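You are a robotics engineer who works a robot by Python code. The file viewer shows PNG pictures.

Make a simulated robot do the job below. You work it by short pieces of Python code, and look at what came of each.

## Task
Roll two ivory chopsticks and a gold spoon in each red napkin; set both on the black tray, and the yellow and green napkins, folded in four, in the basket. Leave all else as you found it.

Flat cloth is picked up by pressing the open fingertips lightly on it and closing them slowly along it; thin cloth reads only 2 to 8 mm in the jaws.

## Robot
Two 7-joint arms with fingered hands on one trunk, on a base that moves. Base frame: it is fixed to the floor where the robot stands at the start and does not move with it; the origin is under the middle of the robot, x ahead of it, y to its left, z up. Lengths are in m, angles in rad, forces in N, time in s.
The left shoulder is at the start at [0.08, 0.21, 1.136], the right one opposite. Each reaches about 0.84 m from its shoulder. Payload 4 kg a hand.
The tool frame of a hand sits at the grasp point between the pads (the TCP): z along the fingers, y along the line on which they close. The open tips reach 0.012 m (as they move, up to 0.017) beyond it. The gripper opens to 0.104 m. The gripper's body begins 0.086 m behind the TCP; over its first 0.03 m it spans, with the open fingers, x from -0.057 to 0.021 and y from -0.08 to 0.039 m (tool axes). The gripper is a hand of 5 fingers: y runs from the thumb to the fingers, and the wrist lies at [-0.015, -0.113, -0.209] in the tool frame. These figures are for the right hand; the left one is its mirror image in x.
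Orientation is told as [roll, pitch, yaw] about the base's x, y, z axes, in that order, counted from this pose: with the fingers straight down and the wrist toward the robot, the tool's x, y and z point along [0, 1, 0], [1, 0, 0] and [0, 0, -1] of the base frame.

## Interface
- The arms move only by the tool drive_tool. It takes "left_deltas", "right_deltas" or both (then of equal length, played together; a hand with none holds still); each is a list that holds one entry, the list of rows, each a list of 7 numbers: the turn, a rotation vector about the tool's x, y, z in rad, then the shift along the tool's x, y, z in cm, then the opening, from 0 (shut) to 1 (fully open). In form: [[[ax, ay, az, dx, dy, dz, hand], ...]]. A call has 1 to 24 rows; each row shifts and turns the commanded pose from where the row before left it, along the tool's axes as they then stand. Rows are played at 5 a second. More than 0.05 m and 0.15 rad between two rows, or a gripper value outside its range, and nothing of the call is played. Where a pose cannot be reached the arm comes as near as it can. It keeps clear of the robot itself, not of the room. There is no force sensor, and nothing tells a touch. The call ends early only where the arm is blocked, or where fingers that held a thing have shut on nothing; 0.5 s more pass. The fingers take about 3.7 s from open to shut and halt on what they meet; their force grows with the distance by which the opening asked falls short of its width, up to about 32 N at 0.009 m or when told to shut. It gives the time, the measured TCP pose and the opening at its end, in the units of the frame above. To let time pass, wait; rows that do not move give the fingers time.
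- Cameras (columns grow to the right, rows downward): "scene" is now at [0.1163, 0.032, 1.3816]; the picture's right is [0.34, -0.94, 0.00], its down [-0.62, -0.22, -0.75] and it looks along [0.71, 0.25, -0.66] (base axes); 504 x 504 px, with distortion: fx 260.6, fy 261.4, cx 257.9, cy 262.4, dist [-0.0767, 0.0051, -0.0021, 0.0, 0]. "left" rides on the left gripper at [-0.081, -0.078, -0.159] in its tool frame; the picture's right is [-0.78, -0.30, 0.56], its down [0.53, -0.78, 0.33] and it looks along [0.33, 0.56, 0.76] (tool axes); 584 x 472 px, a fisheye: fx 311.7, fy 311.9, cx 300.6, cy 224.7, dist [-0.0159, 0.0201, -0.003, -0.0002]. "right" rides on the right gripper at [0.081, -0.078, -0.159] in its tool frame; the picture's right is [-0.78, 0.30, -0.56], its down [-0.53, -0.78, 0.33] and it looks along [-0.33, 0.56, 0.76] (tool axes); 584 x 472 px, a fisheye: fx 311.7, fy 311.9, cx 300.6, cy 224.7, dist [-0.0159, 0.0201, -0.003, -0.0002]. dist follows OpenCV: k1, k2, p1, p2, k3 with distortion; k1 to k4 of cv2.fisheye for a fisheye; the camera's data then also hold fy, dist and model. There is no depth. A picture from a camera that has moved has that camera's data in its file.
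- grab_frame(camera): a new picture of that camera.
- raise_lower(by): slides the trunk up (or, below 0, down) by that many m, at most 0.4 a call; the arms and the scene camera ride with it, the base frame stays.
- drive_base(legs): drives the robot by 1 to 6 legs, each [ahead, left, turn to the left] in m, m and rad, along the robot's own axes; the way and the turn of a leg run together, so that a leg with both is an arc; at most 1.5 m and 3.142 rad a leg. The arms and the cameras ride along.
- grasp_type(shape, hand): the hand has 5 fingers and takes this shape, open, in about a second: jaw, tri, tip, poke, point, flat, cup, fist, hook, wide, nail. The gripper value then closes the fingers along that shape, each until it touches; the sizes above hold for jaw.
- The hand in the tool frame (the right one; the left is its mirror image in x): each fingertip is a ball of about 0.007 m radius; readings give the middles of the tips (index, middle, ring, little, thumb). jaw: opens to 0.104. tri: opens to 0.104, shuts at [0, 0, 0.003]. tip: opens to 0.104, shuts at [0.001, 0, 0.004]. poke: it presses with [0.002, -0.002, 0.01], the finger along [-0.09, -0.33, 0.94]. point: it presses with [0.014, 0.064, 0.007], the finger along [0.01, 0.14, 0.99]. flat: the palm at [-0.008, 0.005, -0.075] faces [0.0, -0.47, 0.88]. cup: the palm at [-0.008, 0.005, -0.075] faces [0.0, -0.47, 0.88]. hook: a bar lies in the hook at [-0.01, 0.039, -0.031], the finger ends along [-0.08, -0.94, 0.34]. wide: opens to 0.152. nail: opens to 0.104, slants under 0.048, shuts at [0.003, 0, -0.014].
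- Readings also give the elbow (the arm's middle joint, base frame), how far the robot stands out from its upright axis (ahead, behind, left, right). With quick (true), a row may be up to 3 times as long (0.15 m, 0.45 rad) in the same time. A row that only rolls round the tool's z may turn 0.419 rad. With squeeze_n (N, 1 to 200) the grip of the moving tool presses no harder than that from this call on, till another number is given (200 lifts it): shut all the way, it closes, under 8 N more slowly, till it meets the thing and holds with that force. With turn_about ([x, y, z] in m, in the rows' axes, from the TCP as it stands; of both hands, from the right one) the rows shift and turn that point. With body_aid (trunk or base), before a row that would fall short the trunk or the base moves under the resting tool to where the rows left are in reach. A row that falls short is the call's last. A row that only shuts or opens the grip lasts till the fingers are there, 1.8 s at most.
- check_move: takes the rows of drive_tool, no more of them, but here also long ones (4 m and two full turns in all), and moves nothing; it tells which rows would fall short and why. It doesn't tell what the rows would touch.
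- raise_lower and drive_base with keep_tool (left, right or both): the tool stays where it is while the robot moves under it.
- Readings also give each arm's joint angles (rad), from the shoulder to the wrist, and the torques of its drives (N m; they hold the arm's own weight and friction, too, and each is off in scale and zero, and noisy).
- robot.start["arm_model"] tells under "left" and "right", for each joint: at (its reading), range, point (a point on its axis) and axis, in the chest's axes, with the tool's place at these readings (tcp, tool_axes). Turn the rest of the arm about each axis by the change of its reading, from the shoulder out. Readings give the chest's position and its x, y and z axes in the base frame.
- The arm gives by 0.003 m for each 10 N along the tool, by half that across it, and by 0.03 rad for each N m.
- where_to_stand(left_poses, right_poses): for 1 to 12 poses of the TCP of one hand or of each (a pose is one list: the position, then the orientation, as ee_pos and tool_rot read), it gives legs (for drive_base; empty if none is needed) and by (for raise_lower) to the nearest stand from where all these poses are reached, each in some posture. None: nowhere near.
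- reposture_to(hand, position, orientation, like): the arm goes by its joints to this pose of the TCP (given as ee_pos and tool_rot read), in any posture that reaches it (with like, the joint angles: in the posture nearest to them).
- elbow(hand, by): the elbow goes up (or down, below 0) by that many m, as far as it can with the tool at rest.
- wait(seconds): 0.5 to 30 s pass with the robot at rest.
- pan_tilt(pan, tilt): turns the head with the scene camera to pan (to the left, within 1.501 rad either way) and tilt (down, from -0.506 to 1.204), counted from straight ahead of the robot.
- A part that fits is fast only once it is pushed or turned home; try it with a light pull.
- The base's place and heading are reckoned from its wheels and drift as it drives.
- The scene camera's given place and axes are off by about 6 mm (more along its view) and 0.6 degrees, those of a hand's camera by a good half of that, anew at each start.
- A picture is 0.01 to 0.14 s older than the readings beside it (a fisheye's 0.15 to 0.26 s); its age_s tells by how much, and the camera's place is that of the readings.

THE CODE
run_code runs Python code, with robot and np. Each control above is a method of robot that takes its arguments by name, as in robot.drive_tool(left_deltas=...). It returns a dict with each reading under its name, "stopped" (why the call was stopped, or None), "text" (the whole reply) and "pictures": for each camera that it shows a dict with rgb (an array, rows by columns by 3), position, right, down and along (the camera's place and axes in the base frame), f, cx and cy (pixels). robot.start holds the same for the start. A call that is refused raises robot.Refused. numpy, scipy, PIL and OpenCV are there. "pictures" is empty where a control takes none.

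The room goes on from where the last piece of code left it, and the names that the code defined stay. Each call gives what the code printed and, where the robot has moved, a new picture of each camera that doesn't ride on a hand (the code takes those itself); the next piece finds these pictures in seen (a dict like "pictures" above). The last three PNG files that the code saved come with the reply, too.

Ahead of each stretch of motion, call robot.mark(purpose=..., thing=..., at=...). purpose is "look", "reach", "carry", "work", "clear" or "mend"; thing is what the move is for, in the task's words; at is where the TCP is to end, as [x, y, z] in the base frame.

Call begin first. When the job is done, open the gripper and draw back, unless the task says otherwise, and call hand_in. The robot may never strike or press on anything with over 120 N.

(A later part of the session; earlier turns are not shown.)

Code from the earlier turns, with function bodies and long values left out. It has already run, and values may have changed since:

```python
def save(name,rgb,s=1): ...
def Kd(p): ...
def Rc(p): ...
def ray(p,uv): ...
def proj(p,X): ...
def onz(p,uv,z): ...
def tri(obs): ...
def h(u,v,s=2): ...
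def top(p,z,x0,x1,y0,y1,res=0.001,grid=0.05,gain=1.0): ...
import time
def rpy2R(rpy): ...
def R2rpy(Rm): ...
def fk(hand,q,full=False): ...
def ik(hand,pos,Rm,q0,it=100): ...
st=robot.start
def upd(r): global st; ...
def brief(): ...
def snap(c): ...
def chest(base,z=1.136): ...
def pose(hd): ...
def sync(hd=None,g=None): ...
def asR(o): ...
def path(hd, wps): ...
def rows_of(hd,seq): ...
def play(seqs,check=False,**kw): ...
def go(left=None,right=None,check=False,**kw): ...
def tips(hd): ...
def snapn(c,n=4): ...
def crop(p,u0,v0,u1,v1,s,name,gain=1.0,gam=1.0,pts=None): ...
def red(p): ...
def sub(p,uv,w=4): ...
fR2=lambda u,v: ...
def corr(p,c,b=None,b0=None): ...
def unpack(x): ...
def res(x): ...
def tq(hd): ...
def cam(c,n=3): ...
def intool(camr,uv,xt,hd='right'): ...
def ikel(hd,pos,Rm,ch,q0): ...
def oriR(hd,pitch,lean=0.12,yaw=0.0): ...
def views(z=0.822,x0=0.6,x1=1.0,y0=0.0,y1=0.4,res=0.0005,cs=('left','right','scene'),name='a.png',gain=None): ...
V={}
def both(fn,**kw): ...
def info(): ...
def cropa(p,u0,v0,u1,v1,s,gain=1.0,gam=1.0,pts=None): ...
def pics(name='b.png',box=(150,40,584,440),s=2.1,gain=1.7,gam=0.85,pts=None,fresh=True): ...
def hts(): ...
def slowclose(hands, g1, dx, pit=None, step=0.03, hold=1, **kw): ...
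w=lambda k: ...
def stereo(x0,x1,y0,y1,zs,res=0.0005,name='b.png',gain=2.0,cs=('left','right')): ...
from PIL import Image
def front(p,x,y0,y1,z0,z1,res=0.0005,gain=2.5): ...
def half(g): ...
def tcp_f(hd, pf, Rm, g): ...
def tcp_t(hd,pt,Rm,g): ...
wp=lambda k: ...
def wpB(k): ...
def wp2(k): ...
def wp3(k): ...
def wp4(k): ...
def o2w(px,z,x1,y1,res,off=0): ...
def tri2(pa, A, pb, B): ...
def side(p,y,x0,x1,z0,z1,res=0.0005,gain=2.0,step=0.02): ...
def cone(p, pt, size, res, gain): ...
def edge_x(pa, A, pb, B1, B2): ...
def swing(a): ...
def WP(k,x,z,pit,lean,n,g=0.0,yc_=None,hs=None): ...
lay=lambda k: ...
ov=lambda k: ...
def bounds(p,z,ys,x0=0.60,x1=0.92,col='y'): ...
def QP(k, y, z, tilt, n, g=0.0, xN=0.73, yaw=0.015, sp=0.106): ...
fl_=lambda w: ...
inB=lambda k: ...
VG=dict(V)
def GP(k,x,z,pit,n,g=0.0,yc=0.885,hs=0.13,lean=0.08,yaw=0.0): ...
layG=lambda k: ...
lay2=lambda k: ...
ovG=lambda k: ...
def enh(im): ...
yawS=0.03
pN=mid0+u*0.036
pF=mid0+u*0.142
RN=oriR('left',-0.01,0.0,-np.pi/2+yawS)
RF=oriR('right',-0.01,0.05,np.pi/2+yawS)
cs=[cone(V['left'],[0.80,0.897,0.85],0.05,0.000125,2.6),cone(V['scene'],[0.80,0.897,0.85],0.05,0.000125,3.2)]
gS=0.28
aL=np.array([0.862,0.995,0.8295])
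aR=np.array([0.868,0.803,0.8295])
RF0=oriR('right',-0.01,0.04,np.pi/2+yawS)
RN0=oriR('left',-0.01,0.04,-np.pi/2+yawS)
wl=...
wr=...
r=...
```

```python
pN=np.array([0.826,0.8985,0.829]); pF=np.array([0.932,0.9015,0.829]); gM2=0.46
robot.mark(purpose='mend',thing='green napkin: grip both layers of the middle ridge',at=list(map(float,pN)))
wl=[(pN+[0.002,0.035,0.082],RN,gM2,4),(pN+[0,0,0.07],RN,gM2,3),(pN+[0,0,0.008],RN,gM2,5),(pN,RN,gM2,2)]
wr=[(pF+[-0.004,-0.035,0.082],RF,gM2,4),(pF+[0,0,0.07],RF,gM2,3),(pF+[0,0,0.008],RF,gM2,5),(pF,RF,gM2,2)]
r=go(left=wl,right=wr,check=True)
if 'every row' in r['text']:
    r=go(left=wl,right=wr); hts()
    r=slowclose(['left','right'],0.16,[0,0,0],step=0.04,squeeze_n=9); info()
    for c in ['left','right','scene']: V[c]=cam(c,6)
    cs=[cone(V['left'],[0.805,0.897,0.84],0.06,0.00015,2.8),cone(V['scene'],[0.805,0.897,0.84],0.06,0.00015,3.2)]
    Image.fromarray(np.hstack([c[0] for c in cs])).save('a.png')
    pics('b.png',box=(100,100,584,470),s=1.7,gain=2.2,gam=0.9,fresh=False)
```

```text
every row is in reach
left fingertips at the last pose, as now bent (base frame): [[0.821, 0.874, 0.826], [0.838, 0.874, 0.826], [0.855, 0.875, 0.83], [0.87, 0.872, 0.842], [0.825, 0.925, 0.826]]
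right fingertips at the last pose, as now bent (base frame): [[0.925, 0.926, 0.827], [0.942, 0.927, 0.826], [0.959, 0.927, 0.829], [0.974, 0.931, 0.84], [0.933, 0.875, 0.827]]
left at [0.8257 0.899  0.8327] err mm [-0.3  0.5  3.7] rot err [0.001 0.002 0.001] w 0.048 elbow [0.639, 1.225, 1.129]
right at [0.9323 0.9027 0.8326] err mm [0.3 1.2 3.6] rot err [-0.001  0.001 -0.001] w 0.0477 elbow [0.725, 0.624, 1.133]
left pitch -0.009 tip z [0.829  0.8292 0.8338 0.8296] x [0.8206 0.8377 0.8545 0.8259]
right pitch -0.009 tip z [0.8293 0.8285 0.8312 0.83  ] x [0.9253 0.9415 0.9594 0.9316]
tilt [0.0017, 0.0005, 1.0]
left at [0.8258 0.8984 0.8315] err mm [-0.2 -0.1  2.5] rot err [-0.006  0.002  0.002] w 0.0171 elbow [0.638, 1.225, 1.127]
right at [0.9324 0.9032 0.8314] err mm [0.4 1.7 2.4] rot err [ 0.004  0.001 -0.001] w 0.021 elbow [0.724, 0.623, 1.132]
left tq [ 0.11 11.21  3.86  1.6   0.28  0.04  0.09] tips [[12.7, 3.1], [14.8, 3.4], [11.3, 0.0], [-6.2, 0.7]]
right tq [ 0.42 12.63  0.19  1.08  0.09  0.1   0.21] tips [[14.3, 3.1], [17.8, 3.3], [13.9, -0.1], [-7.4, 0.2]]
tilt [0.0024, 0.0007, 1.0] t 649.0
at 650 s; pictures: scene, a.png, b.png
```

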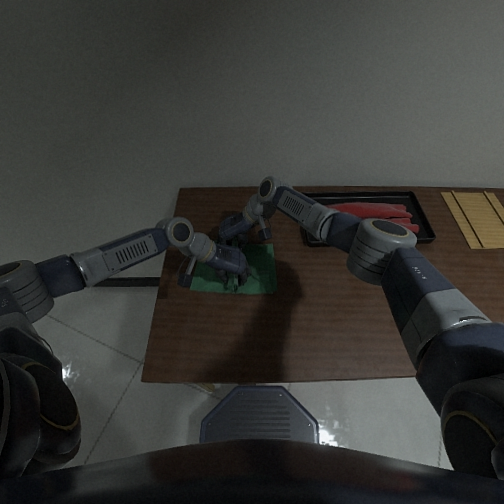

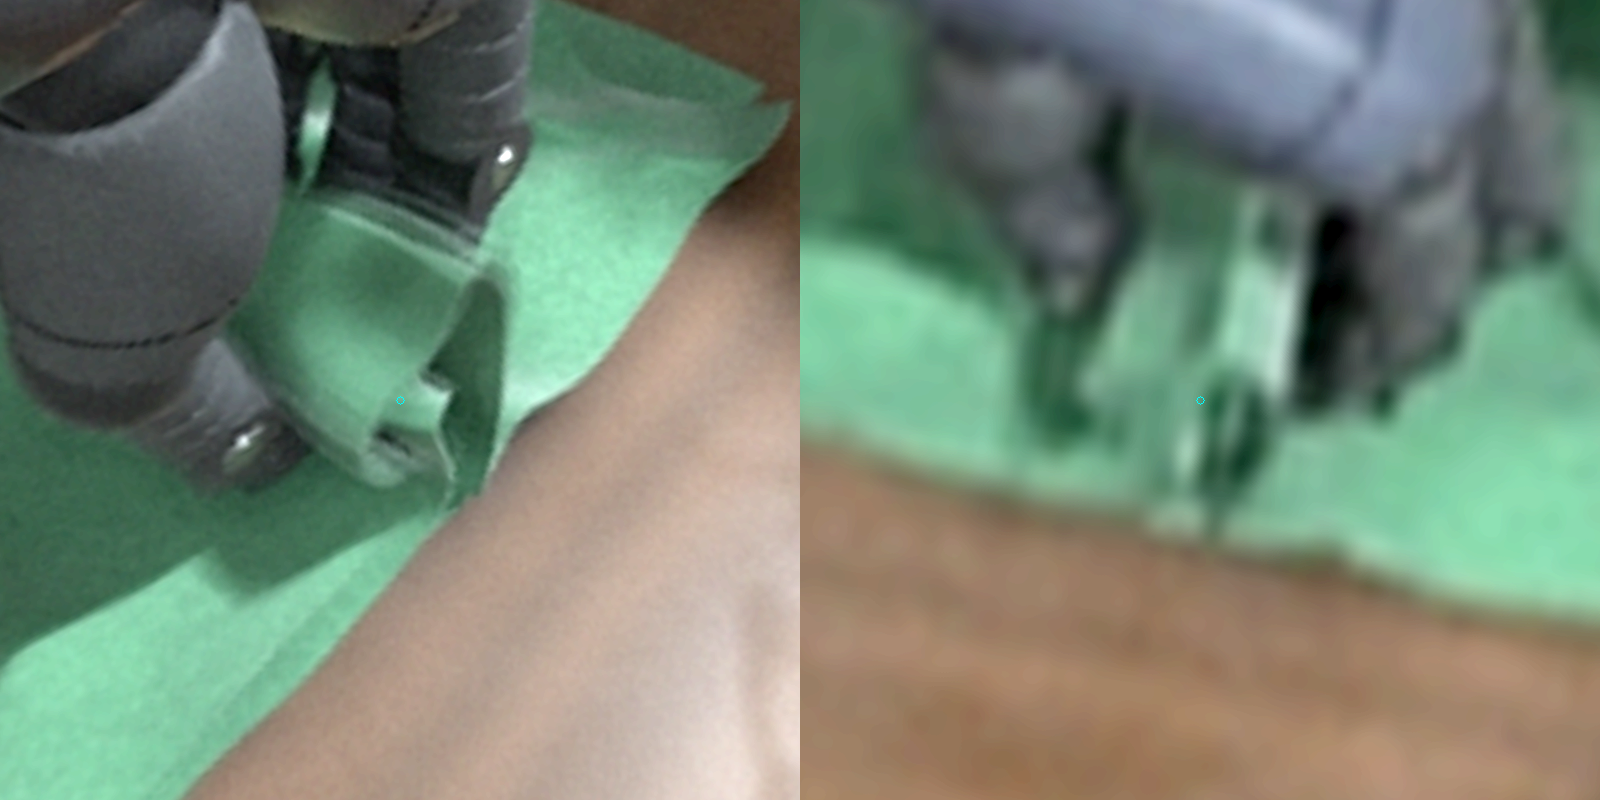

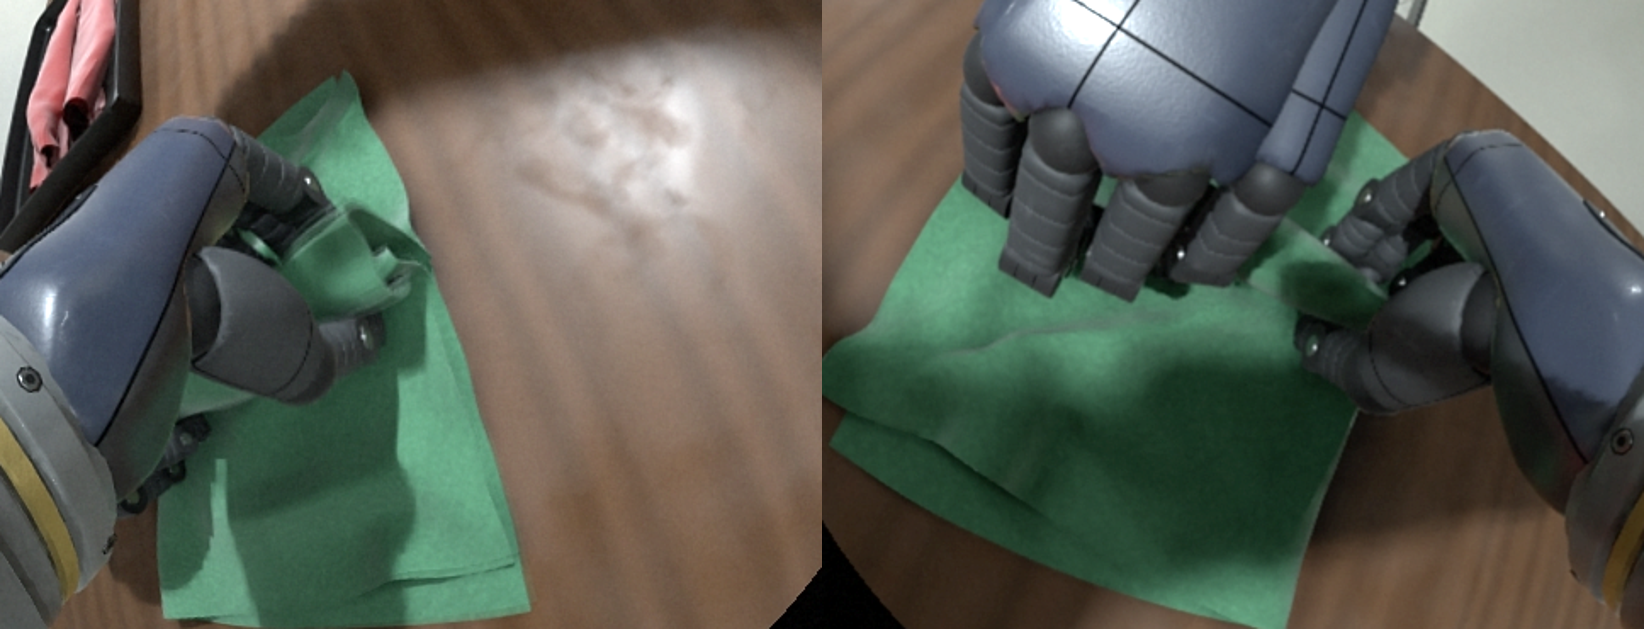

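```python
r=both(lambda k:[(None,None,0.0,1)],squeeze_n=9)
robot.mark(purpose='work',thing='green napkin: second fold, by lifting its middle line',at=[0.76,0.885,1.04])
r=go(left=[(pN+[0,0,0.012],RN,0,4),(pN+[0,0,0.07],RN,0,5)],right=[(pF+[0,0,0.012],RF,0,4),(pF+[0,0,0.07],RF,0,5)]); info()
for c in ['left','right','scene']: V[c]=cam(c,6)
cs=[cone(V['left'],[0.805,0.897,0.87],0.09,0.000225,2.6),cone(V['scene'],[0.805,0.897,0.87],0.09,0.000225,3.2)]
Image.fromarray(np.hstack([c[0] for c in cs])).save('a.png')
```

```text
left at [0.8259 0.899  0.8318] err mm [-0.1  0.5  2.8] rot err [-0.004  0.002  0.002] w 0.0114 elbow [0.638, 1.225, 1.127]
right at [0.9326 0.9026 0.8321] err mm [0.6 1.1 3.1] rot err [ 0.002  0.001 -0.001] w 0.0084 elbow [0.724, 0.623, 1.132]
left at [0.8256 0.8995 0.9   ] err mm [-0.4  1.   1. ] rot err [-0.002  0.004  0.002] w 0.0105 elbow [0.643, 1.241, 1.163]
right at [0.932  0.902  0.8999] err mm [0.  0.5 0.9] rot err [-0.001  0.002  0.   ] w 0.0087 elbow [0.736, 0.59, 1.162]
left tq [-0.39 11.13  5.74  1.67  0.79  0.42  0.14] tips [[10.8, 2.7], [11.0, 3.3], [8.2, -0.4], [-5.4, 0.6]]
right tq [ 0.15 14.61  2.15  1.72  0.61  0.45  0.25] tips [[10.2, 2.5], [11.1, 2.6], [7.0, -0.1], [-4.9, 1.3]]
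tilt [0.0032, 0.0008, 1.0] t 653.8
at 654 s; pictures: scene, a.png
```

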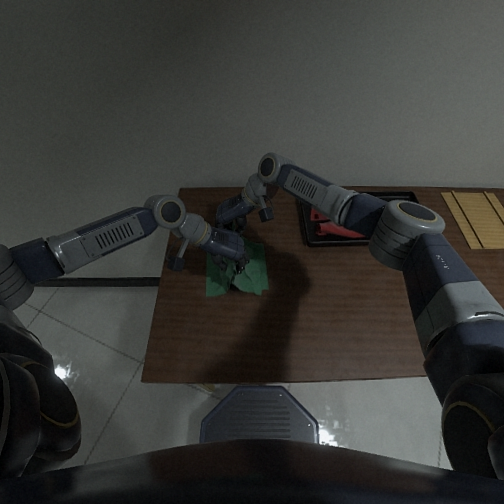

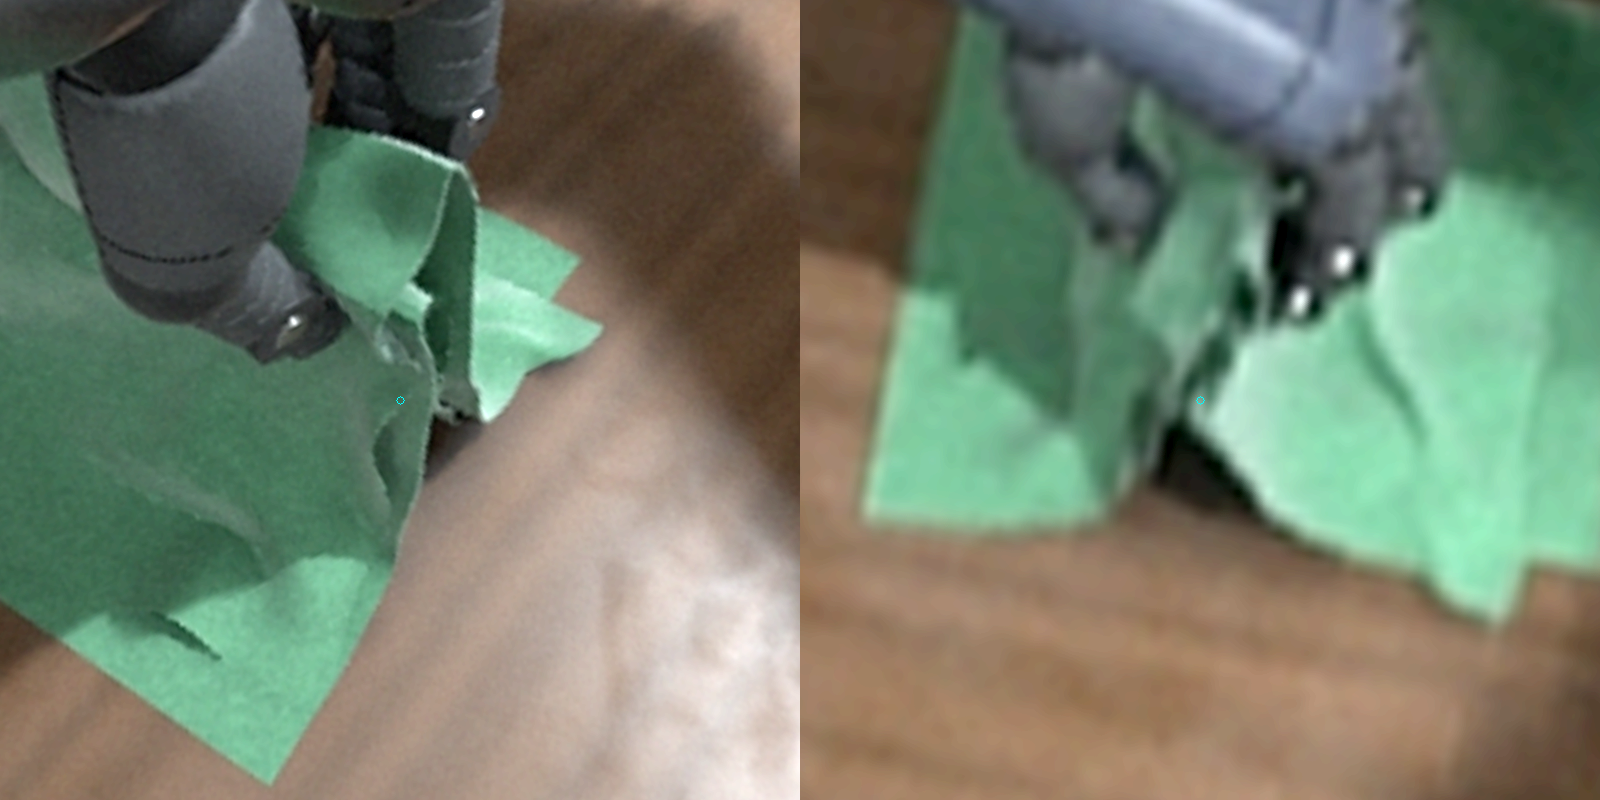

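```python
d=np.array([-0.075,-0.05,0.20])
wl=[(pN+[0,0,0.13],RN,0,4),(pN+d,RN,0,7)]; wr=[(pF+[0,0,0.13],RF,0,4),(pF+d,RF,0,7)]
r=go(left=wl,right=wr,check=True)
if 'every row' in r['text']:
    r=go(left=wl,right=wr); info()
    if not r.get('stopped') and min(st['left_width'],st['right_width'])>0.004:
        robot.mark(purpose='carry',thing='folded green napkin to the basket',at=[0.735,-0.17,0.865])
        r=upd(robot.drive_base(legs=[[0.026,-0.715,0]])); sync(g=0.0); brief()
    time.sleep(1.0)
    for c in ['left','right','scene']: V[c]=cam(c,4)
    pics('b.png',box=(100,100,584,470),s=1.7,gain=2.0,gam=0.9,fresh=False)
    Image.fromarray(np.hstack([top(V[c],0.875,0.55,1.0,-0.32,0.2,0.001,0.05,g) for c,g in (('left',1.5),('scene',2.0),('right',1.5))])).save('a.png')
```

```text
every row is in reach
left fingertips at the last pose, as now bent (base frame): [[0.745, 0.837, 1.027], [0.762, 0.838, 1.027], [0.778, 0.841, 1.03], [0.794, 0.84, 1.042], [0.75, 0.853, 1.029]]
right fingertips at the last pose, as now bent (base frame): [[0.851, 0.861, 1.027], [0.868, 0.862, 1.027], [0.884, 0.859, 1.029], [0.899, 0.861, 1.04], [0.856, 0.846, 1.029]]
left at [0.751  0.8487 1.0297] err mm [0.  0.2 0.7] rot err [-0.     0.002  0.002] w 0.0105 elbow [0.661, 1.249, 1.242]
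right at [0.8572 0.8515 1.0295] err mm [0.2 0.  0.5] rot err [0.001 0.002 0.   ] w 0.0087 elbow [0.722, 0.483, 1.22]
left tq [0.17 9.89 5.64 0.01 0.68 0.6  0.07] tips [[10.8, 2.7], [11.0, 3.3], [8.2, -0.4], [-5.4, 0.6]]
right tq [-0.17 12.1   4.16  0.66  0.58  0.6   0.28] tips [[10.2, 2.5], [11.1, 2.6], [7.0, -0.1], [-4.9, 1.3]]
tilt [0.003, 0.0003, 1.0] t 656.5
left [0.7757, 0.1299, 1.0294] [-0.004, -0.012, -1.555] w 0.0105 q [0.737, 1.491, -1.618, 1.906, 1.756, -0.948, -0.463] elb [0.691, 0.53, 1.242]
right [0.8814, 0.131, 1.0299] [0.052, -0.009, 1.585] w 0.0087 q [0.387, 1.424, -1.482, 1.335, 1.871, -1.14, -0.735] elb [0.7411, -0.237, 1.22]
base [0.3977, 0.1037, -0.015] chest [0.4017, 0.1094, 1.2652] t 660.7
at 662 s; pictures: scene, b.png, a.png
```

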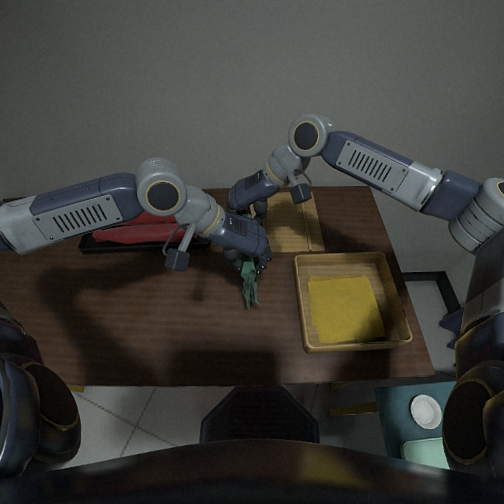

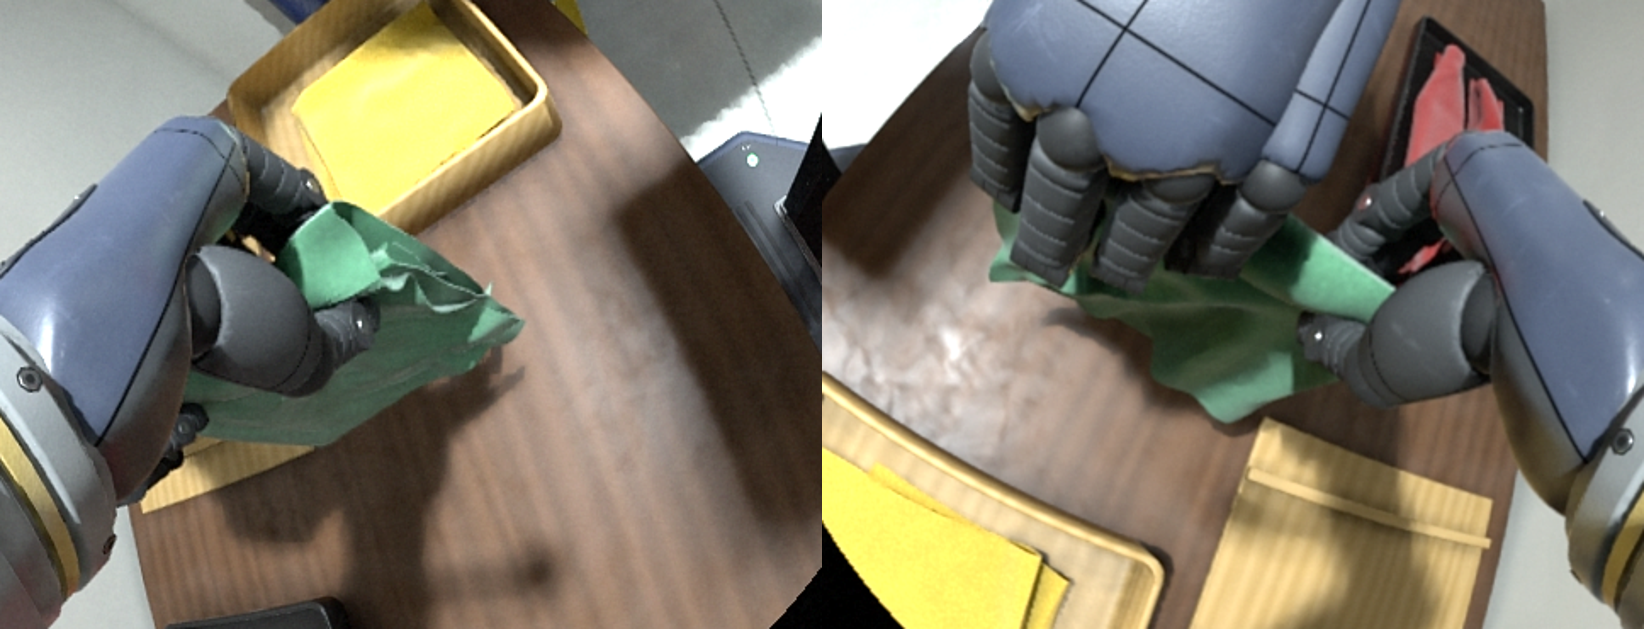

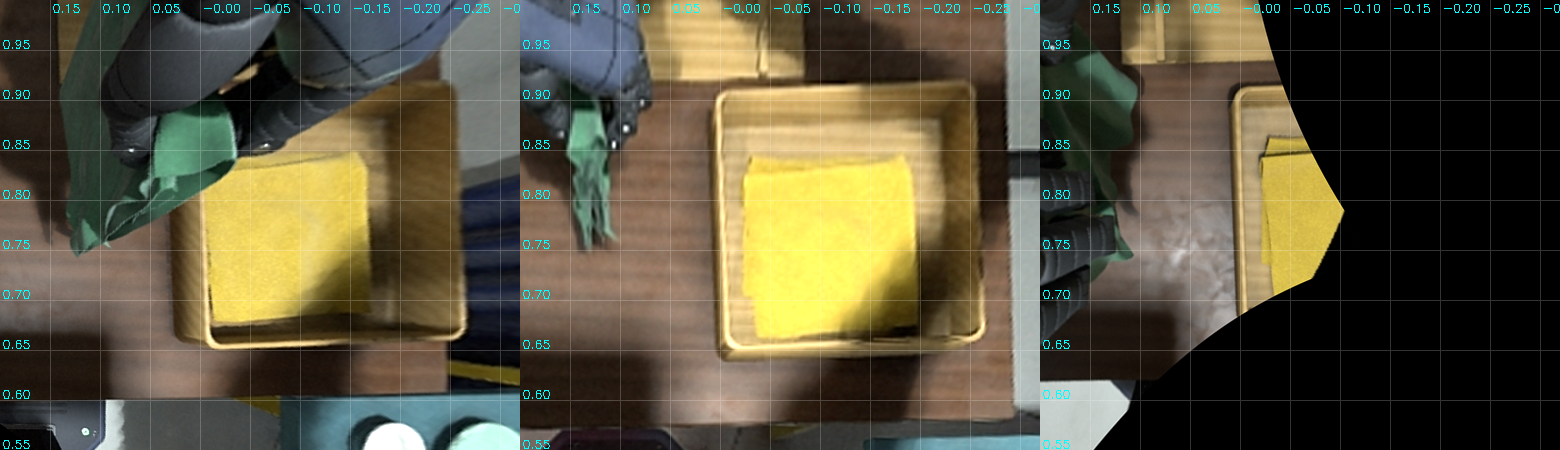

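```python
kq=dict(xN=0.722,yaw=0.03)
inG=lambda k:[QP(k,0.05,0.975,0,6,xN=0.732,yaw=0.03),QP(k,-0.03,0.945,0.05,4,**kq),QP(k,-0.095,0.912,0.2,4,**kq),QP(k,-0.13,0.895,0.35,3,**kq),QP(k,-0.152,0.877,0.48,3,**kq)]
r=go(left=inG('left')+[QP('left',-0.162,0.868,0.52,2,**kq)],right=inG('right')+[QP('right',-0.162,0.868,0.52,2,**kq)],check=True)
if 'every row' in r['text']:
    r=go(left=inG('left'),right=inG('right')); info()
    time.sleep(0.3)
    for c in ['left','right','scene']: V[c]=cam(c,3)
    pics('b.png',box=(100,0,584,470),s=1.7,gain=1.9,gam=0.8,fresh=False)
    Image.fromarray(np.hstack([top(V[c],0.843,0.6,0.98,-0.3,0.06,0.0007,0.05,g) for c,g in (('left',1.7),('scene',2.2),('right',1.7))])).save('a.png')
```

```text
every row is in reach
left fingertips at the last pose, as now bent (base frame): [[0.717, -0.171, 0.859], [0.734, -0.171, 0.86], [0.749, -0.169, 0.864], [0.766, -0.176, 0.874], [0.721, -0.158, 0.869]]
right fingertips at the last pose, as now bent (base frame): [[0.822, -0.15, 0.87], [0.838, -0.148, 0.87], [0.855, -0.152, 0.87], [0.87, -0.156, 0.881], [0.827, -0.163, 0.864]]
left at [ 0.722  -0.1541  0.8764] err mm [ 0.  -2.1 -0.6] rot err [-0.002 -0.005  0.001] w 0.0105 elbow [0.717, 0.146, 1.193]
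right at [ 0.8278 -0.1503  0.8766] err mm [-0.2 -1.5 -0.4] rot err [0.004 0.001 0.003] w 0.0087 elbow [0.567, -0.333, 1.094]
left tq [-0.66 17.01  4.22 -0.1   0.34  0.1   0.09] tips [[10.8, 2.7], [11.0, 3.3], [8.2, -0.4], [-5.4, 0.6]]
right tq [ 0.06 10.9   2.17  2.56  0.99 -0.37  0.24] tips [[10.2, 2.5], [11.1, 2.6], [7.0, -0.1], [-4.9, 1.3]]
tilt [0.0024, -0.002, 1.0] t 666.7
at 667 s; pictures: scene, b.png, a.png
```

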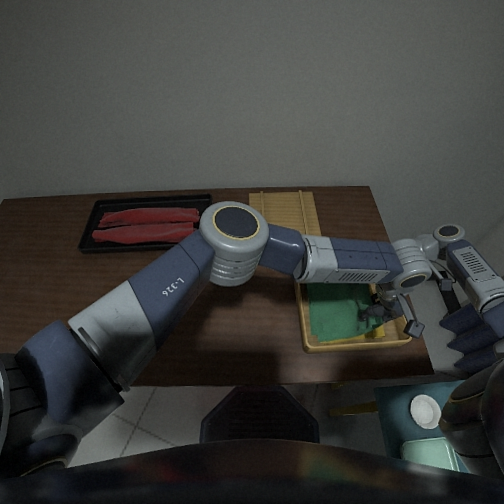

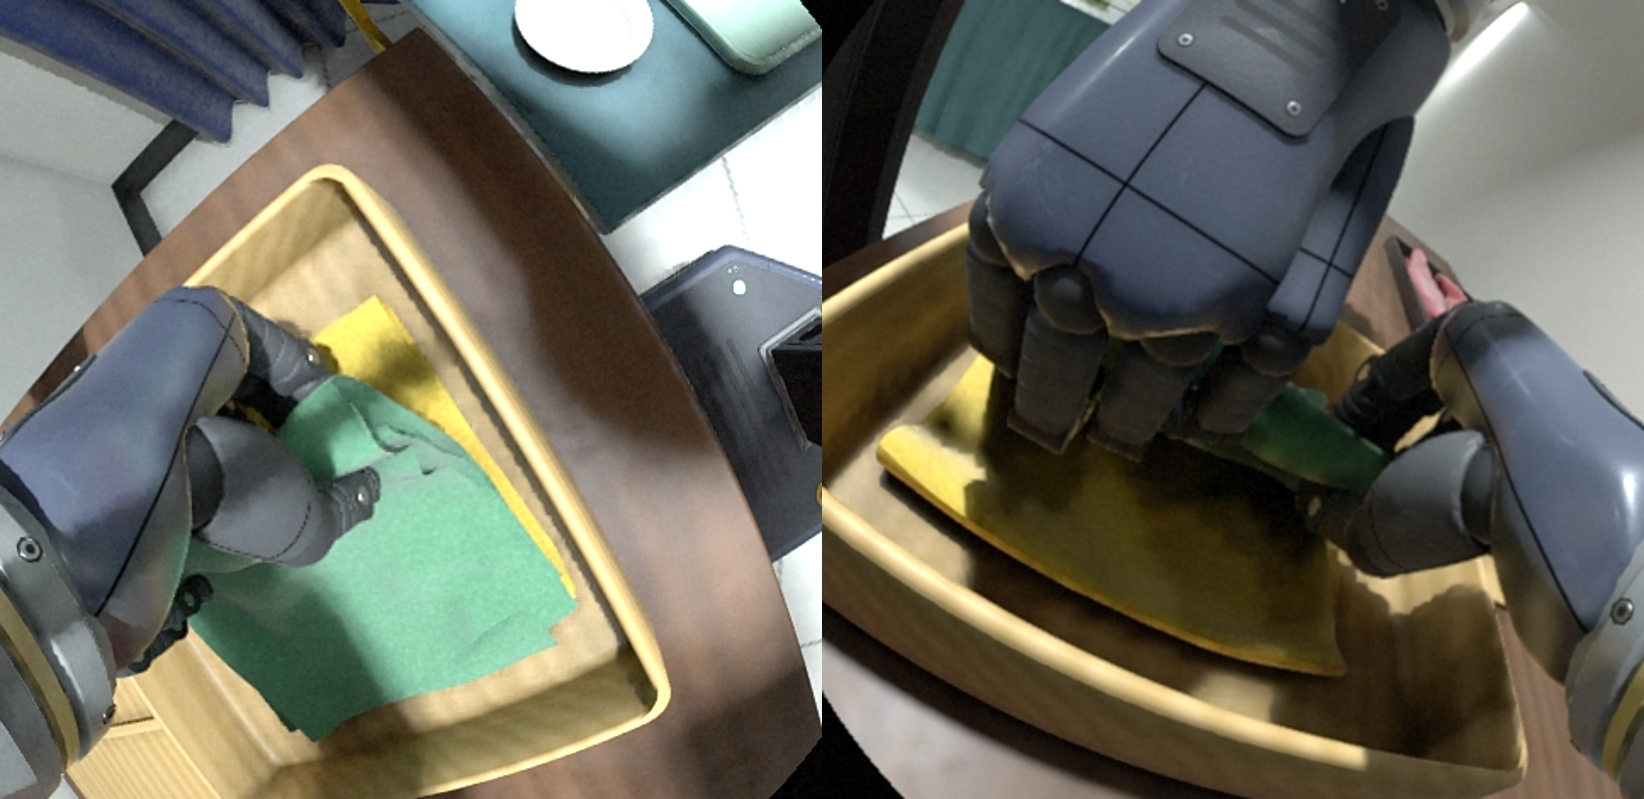

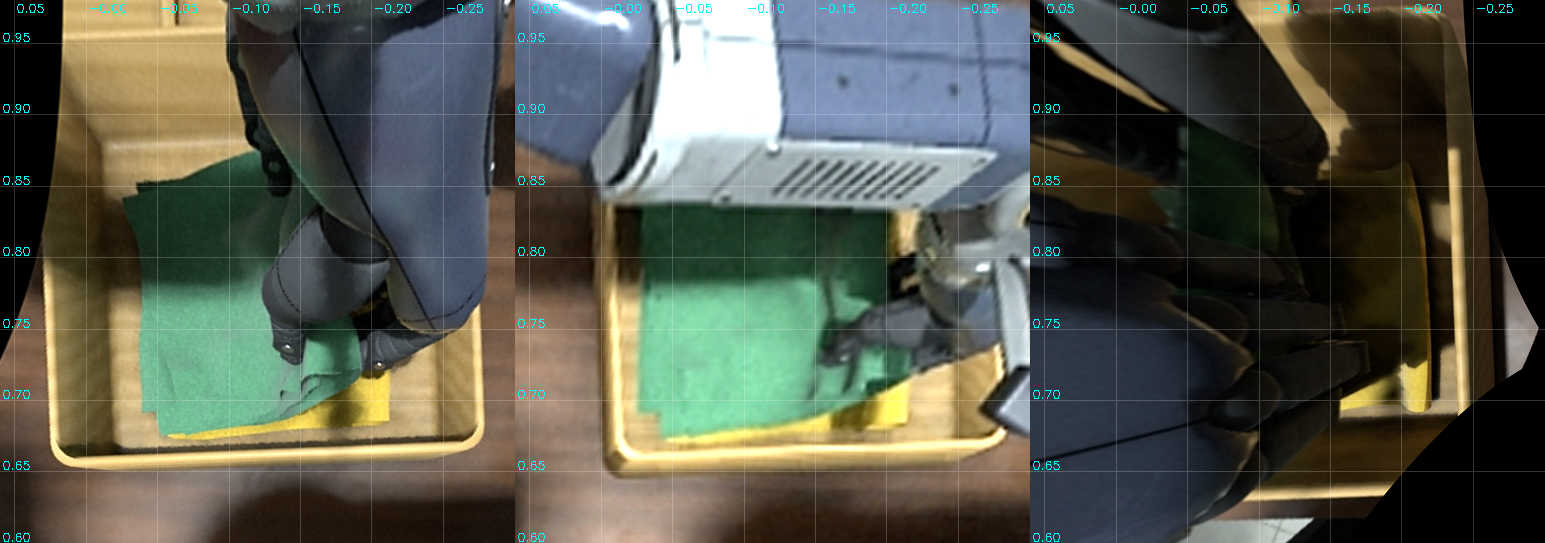

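```python
r=both(lambda k:[QP(k,-0.162,0.866,0.52,3,**kq)])
robot.mark(purpose='clear',thing='folded green napkin',at=[0.722,-0.19,0.93])
cl=lambda k:[QP(k,-0.164,0.867,0.52,2,g=0.16,**kq),QP(k,-0.168,0.872,0.48,3,g=0.34,**kq),QP(k,-0.182,0.884,0.40,3,g=0.36,**kq),QP(k,-0.196,0.90,0.30,3,g=0.36,**kq)]
r=go(left=cl('left'),right=cl('right'),check=True)
if 'every row' in r['text']:
    r=go(left=cl('left'),right=cl('right')); info()
    for c in ['left','right','scene']: V[c]=cam(c,3)
    pics('b.png',box=(100,0,584,470),s=1.7,gain=2.0,gam=0.75,fresh=False)
```

```text
left at [ 0.7222 -0.1636  0.8652] err mm [ 0.2 -1.6 -0.8] rot err [0.001 0.    0.   ] w 0.0105 elbow [0.696, 0.123, 1.187]
right at [ 0.828  -0.16    0.8661] err mm [ 0.  -1.2  0.1] rot err [0.001 0.004 0.003] w 0.0087 elbow [0.573, -0.327, 1.09]
every row is in reach
left fingertips at the last pose, as now bent (base frame): [[0.717, -0.207, 0.893], [0.734, -0.206, 0.893], [0.75, -0.204, 0.897], [0.766, -0.209, 0.908], [0.721, -0.192, 0.9]]
right fingertips at the last pose, as now bent (base frame): [[0.821, -0.184, 0.9], [0.838, -0.182, 0.9], [0.855, -0.186, 0.901], [0.87, -0.187, 0.912], [0.827, -0.198, 0.897]]
left at [ 0.7229 -0.1976  0.8999] err mm [ 0.9 -1.6 -0.1] rot err [ 0.001 -0.001  0.   ] w 0.0363 elbow [0.72, 0.148, 1.199]
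right at [ 0.8281 -0.1943  0.8992] err mm [ 0.1 -1.5 -0.8] rot err [0.002 0.003 0.001] w 0.036 elbow [0.561, -0.356, 1.125]
left tq [ 0.31 17.78  4.4   0.48  0.21  0.43  0.14] tips [[25.2, 3.9], [25.3, 3.8], [25.9, 0.0], [-26.2, 2.9]]
right tq [ 0.17 11.05  2.54  2.3   0.97 -0.21  0.26] tips [[26.1, 4.5], [26.0, 4.3], [25.4, 0.6], [-26.6, 2.7]]
tilt [0.0025, -0.0023, 1.0] t 671.1
at 671 s; pictures: scene, b.png
```

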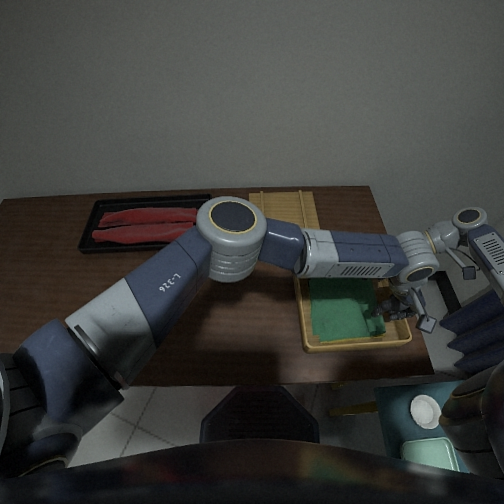

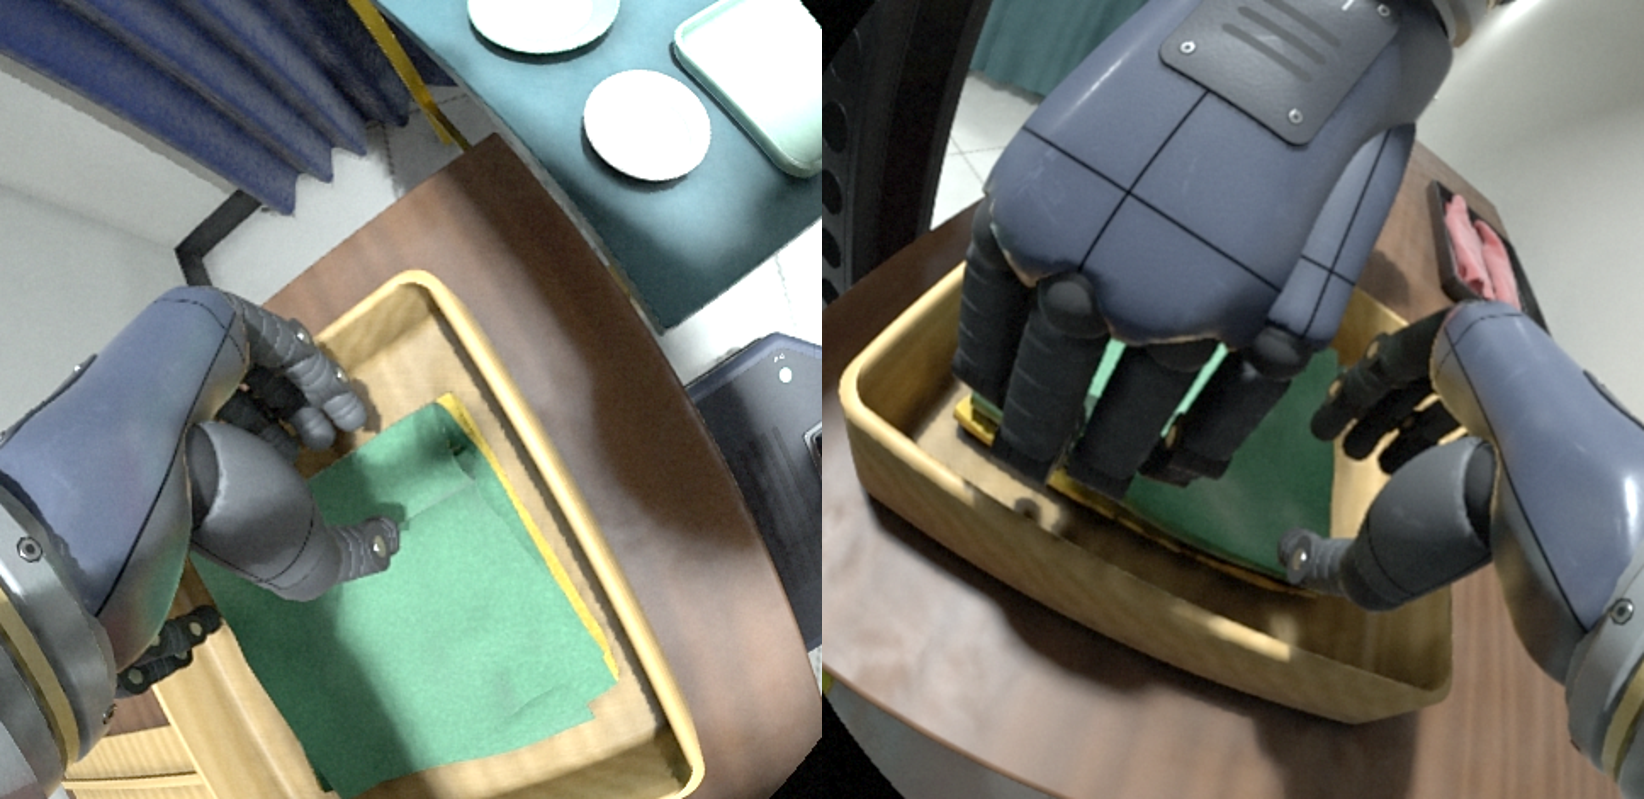

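```python
robot.mark(purpose='clear',thing='folded green napkin',at=[0.76,0.22,1.04])
wl=[QP('left',-0.185,0.945,0.18,3,g=0.42,**kq),([0.735,-0.06,1.01],oriR('left',0,0.05,-1.1),0.65,6),([0.76,0.22,1.04],oriR('left',-0.05,0.25,-0.15),1.0,11)]
wr=[QP('right',-0.19,0.945,0.18,3,g=0.42,**kq),([0.825,-0.24,1.0],oriR('right',-0.03,0.1,1.2),0.65,6),([0.76,-0.27,1.04],oriR('right',-0.05,0.2,0.3),1.0,11)]
r=go(left=wl,right=wr,check=True)
if 'every row' in r['text']:
    r=go(left=wl,right=wr); brief()
    for c in ['left','right','scene']: V[c]=cam(c,8)
    Image.fromarray(np.hstack([top(V[c],0.845,0.62,0.96,-0.30,0.04,0.00057,0.05,g) for c,g in (('left',1.7),('scene',2.2),('right',1.7))])).save('a.png')
    pics('b.png',box=(0,0,584,470),s=1.45,gain=1.7,gam=0.85,fresh=False)
```

```text
every row is in reach
left fingertips at the last pose, as now bent (base frame): [[0.784, 0.208, 1.039], [0.787, 0.225, 1.035], [0.79, 0.241, 1.035], [0.794, 0.259, 1.042], [0.735, 0.222, 1.036]]
right fingertips at the last pose, as now bent (base frame): [[0.783, -0.257, 1.038], [0.788, -0.273, 1.035], [0.793, -0.289, 1.035], [0.799, -0.305, 1.044], [0.735, -0.279, 1.035]]
left at [0.7602 0.2186 1.0404] err mm [ 0.2 -1.4  0.4] rot err [-0.001 -0.001 -0.004] w 0.1029 elbow [0.584, 0.598, 1.241]
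right at [ 0.7595 -0.2714  1.0395] err mm [-0.5 -1.4 -0.5] rot err [0.007 0.003 0.002] w 0.1014 elbow [0.373, -0.378, 1.333]
left [0.7602, 0.2186, 1.0404] [-0.251, -0.051, -0.154] w 0.1029 q [1.164, 1.482, -1.735, 2.435, 0.785, -1.075, 1.388] elb [0.584, 0.598, 1.241]
right [0.7595, -0.2714, 1.0395] [0.208, -0.049, 0.302] w 0.1014 q [1.85, 1.782, -1.841, 1.895, 2.278, -0.698, -0.6] elb [0.373, -0.378, 1.333]
base [0.3977, 0.1035, -0.015] chest [0.3995, 0.1065, 1.2646] t 675.8
at 676 s; pictures: scene, a.png, b.png
```

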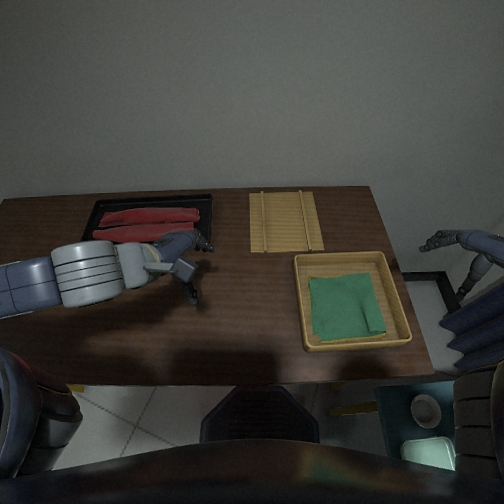

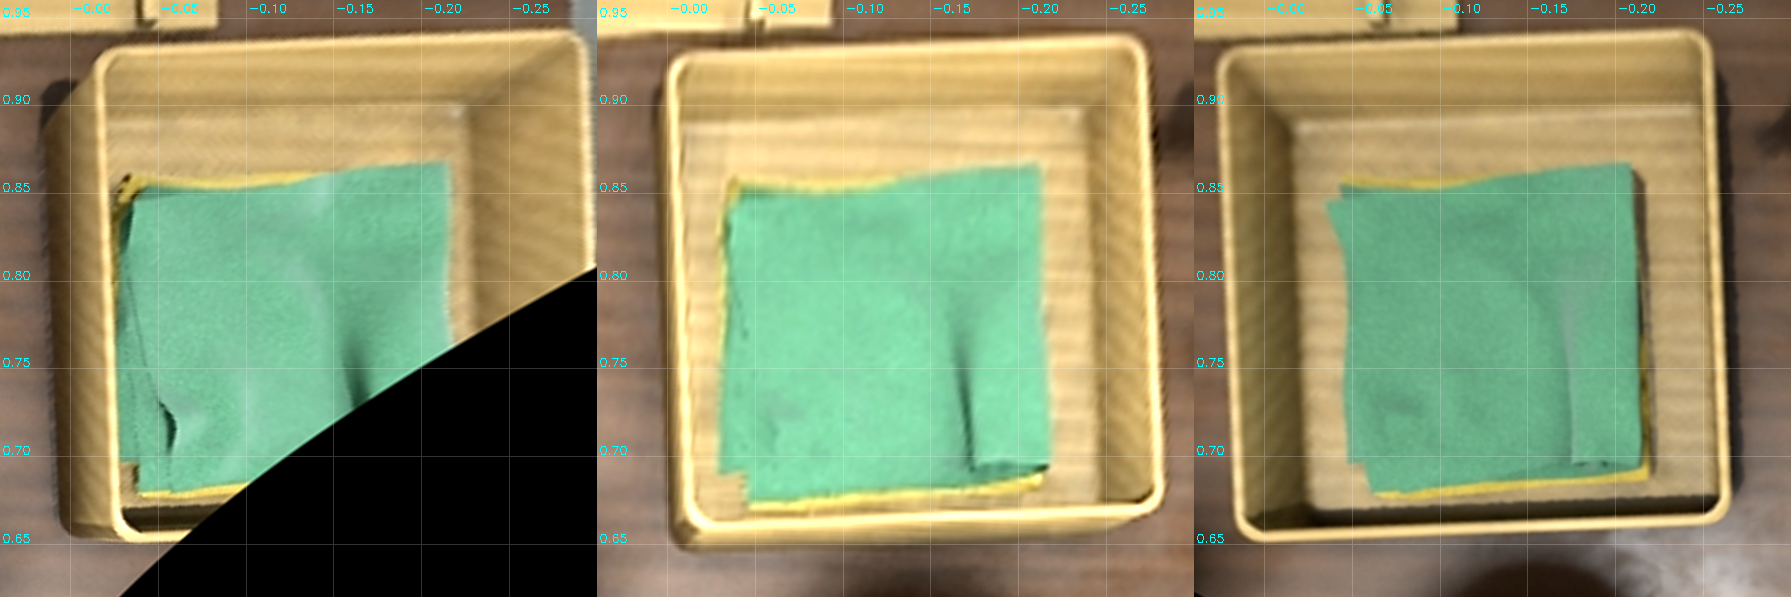

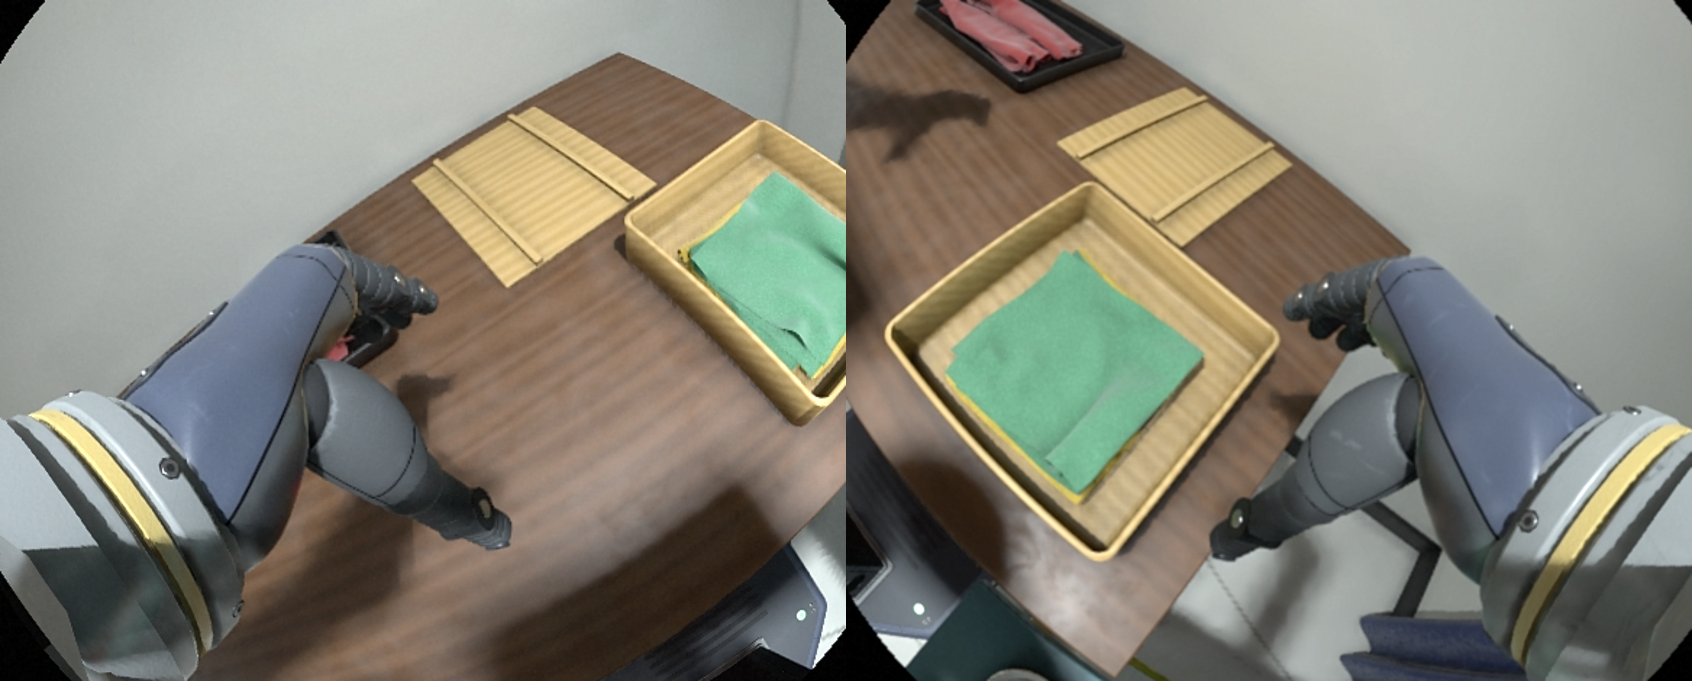

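```python
Image.fromarray(top(V['scene'],0.83,0.55,1.27,-0.36,0.85,0.001,0,2.3)).save('a.png')
cs=[cone(V['right'],[1.06,0.47,0.835],0.2,0.0005,2.0),cone(VG['left'],[1.06,0.50,0.835],0.2,0.0005,2.0)]
Image.fromarray(np.hstack([c[0] for c in cs])).save('b.png')
Image.fromarray(top(robot.start['pictures']['scene'],0.83,0.55,1.27,-0.36,0.85,0.001,0,2.0)).save('c.png')
```

```text
at 676 s; pictures: a.png, b.png, c.png
```

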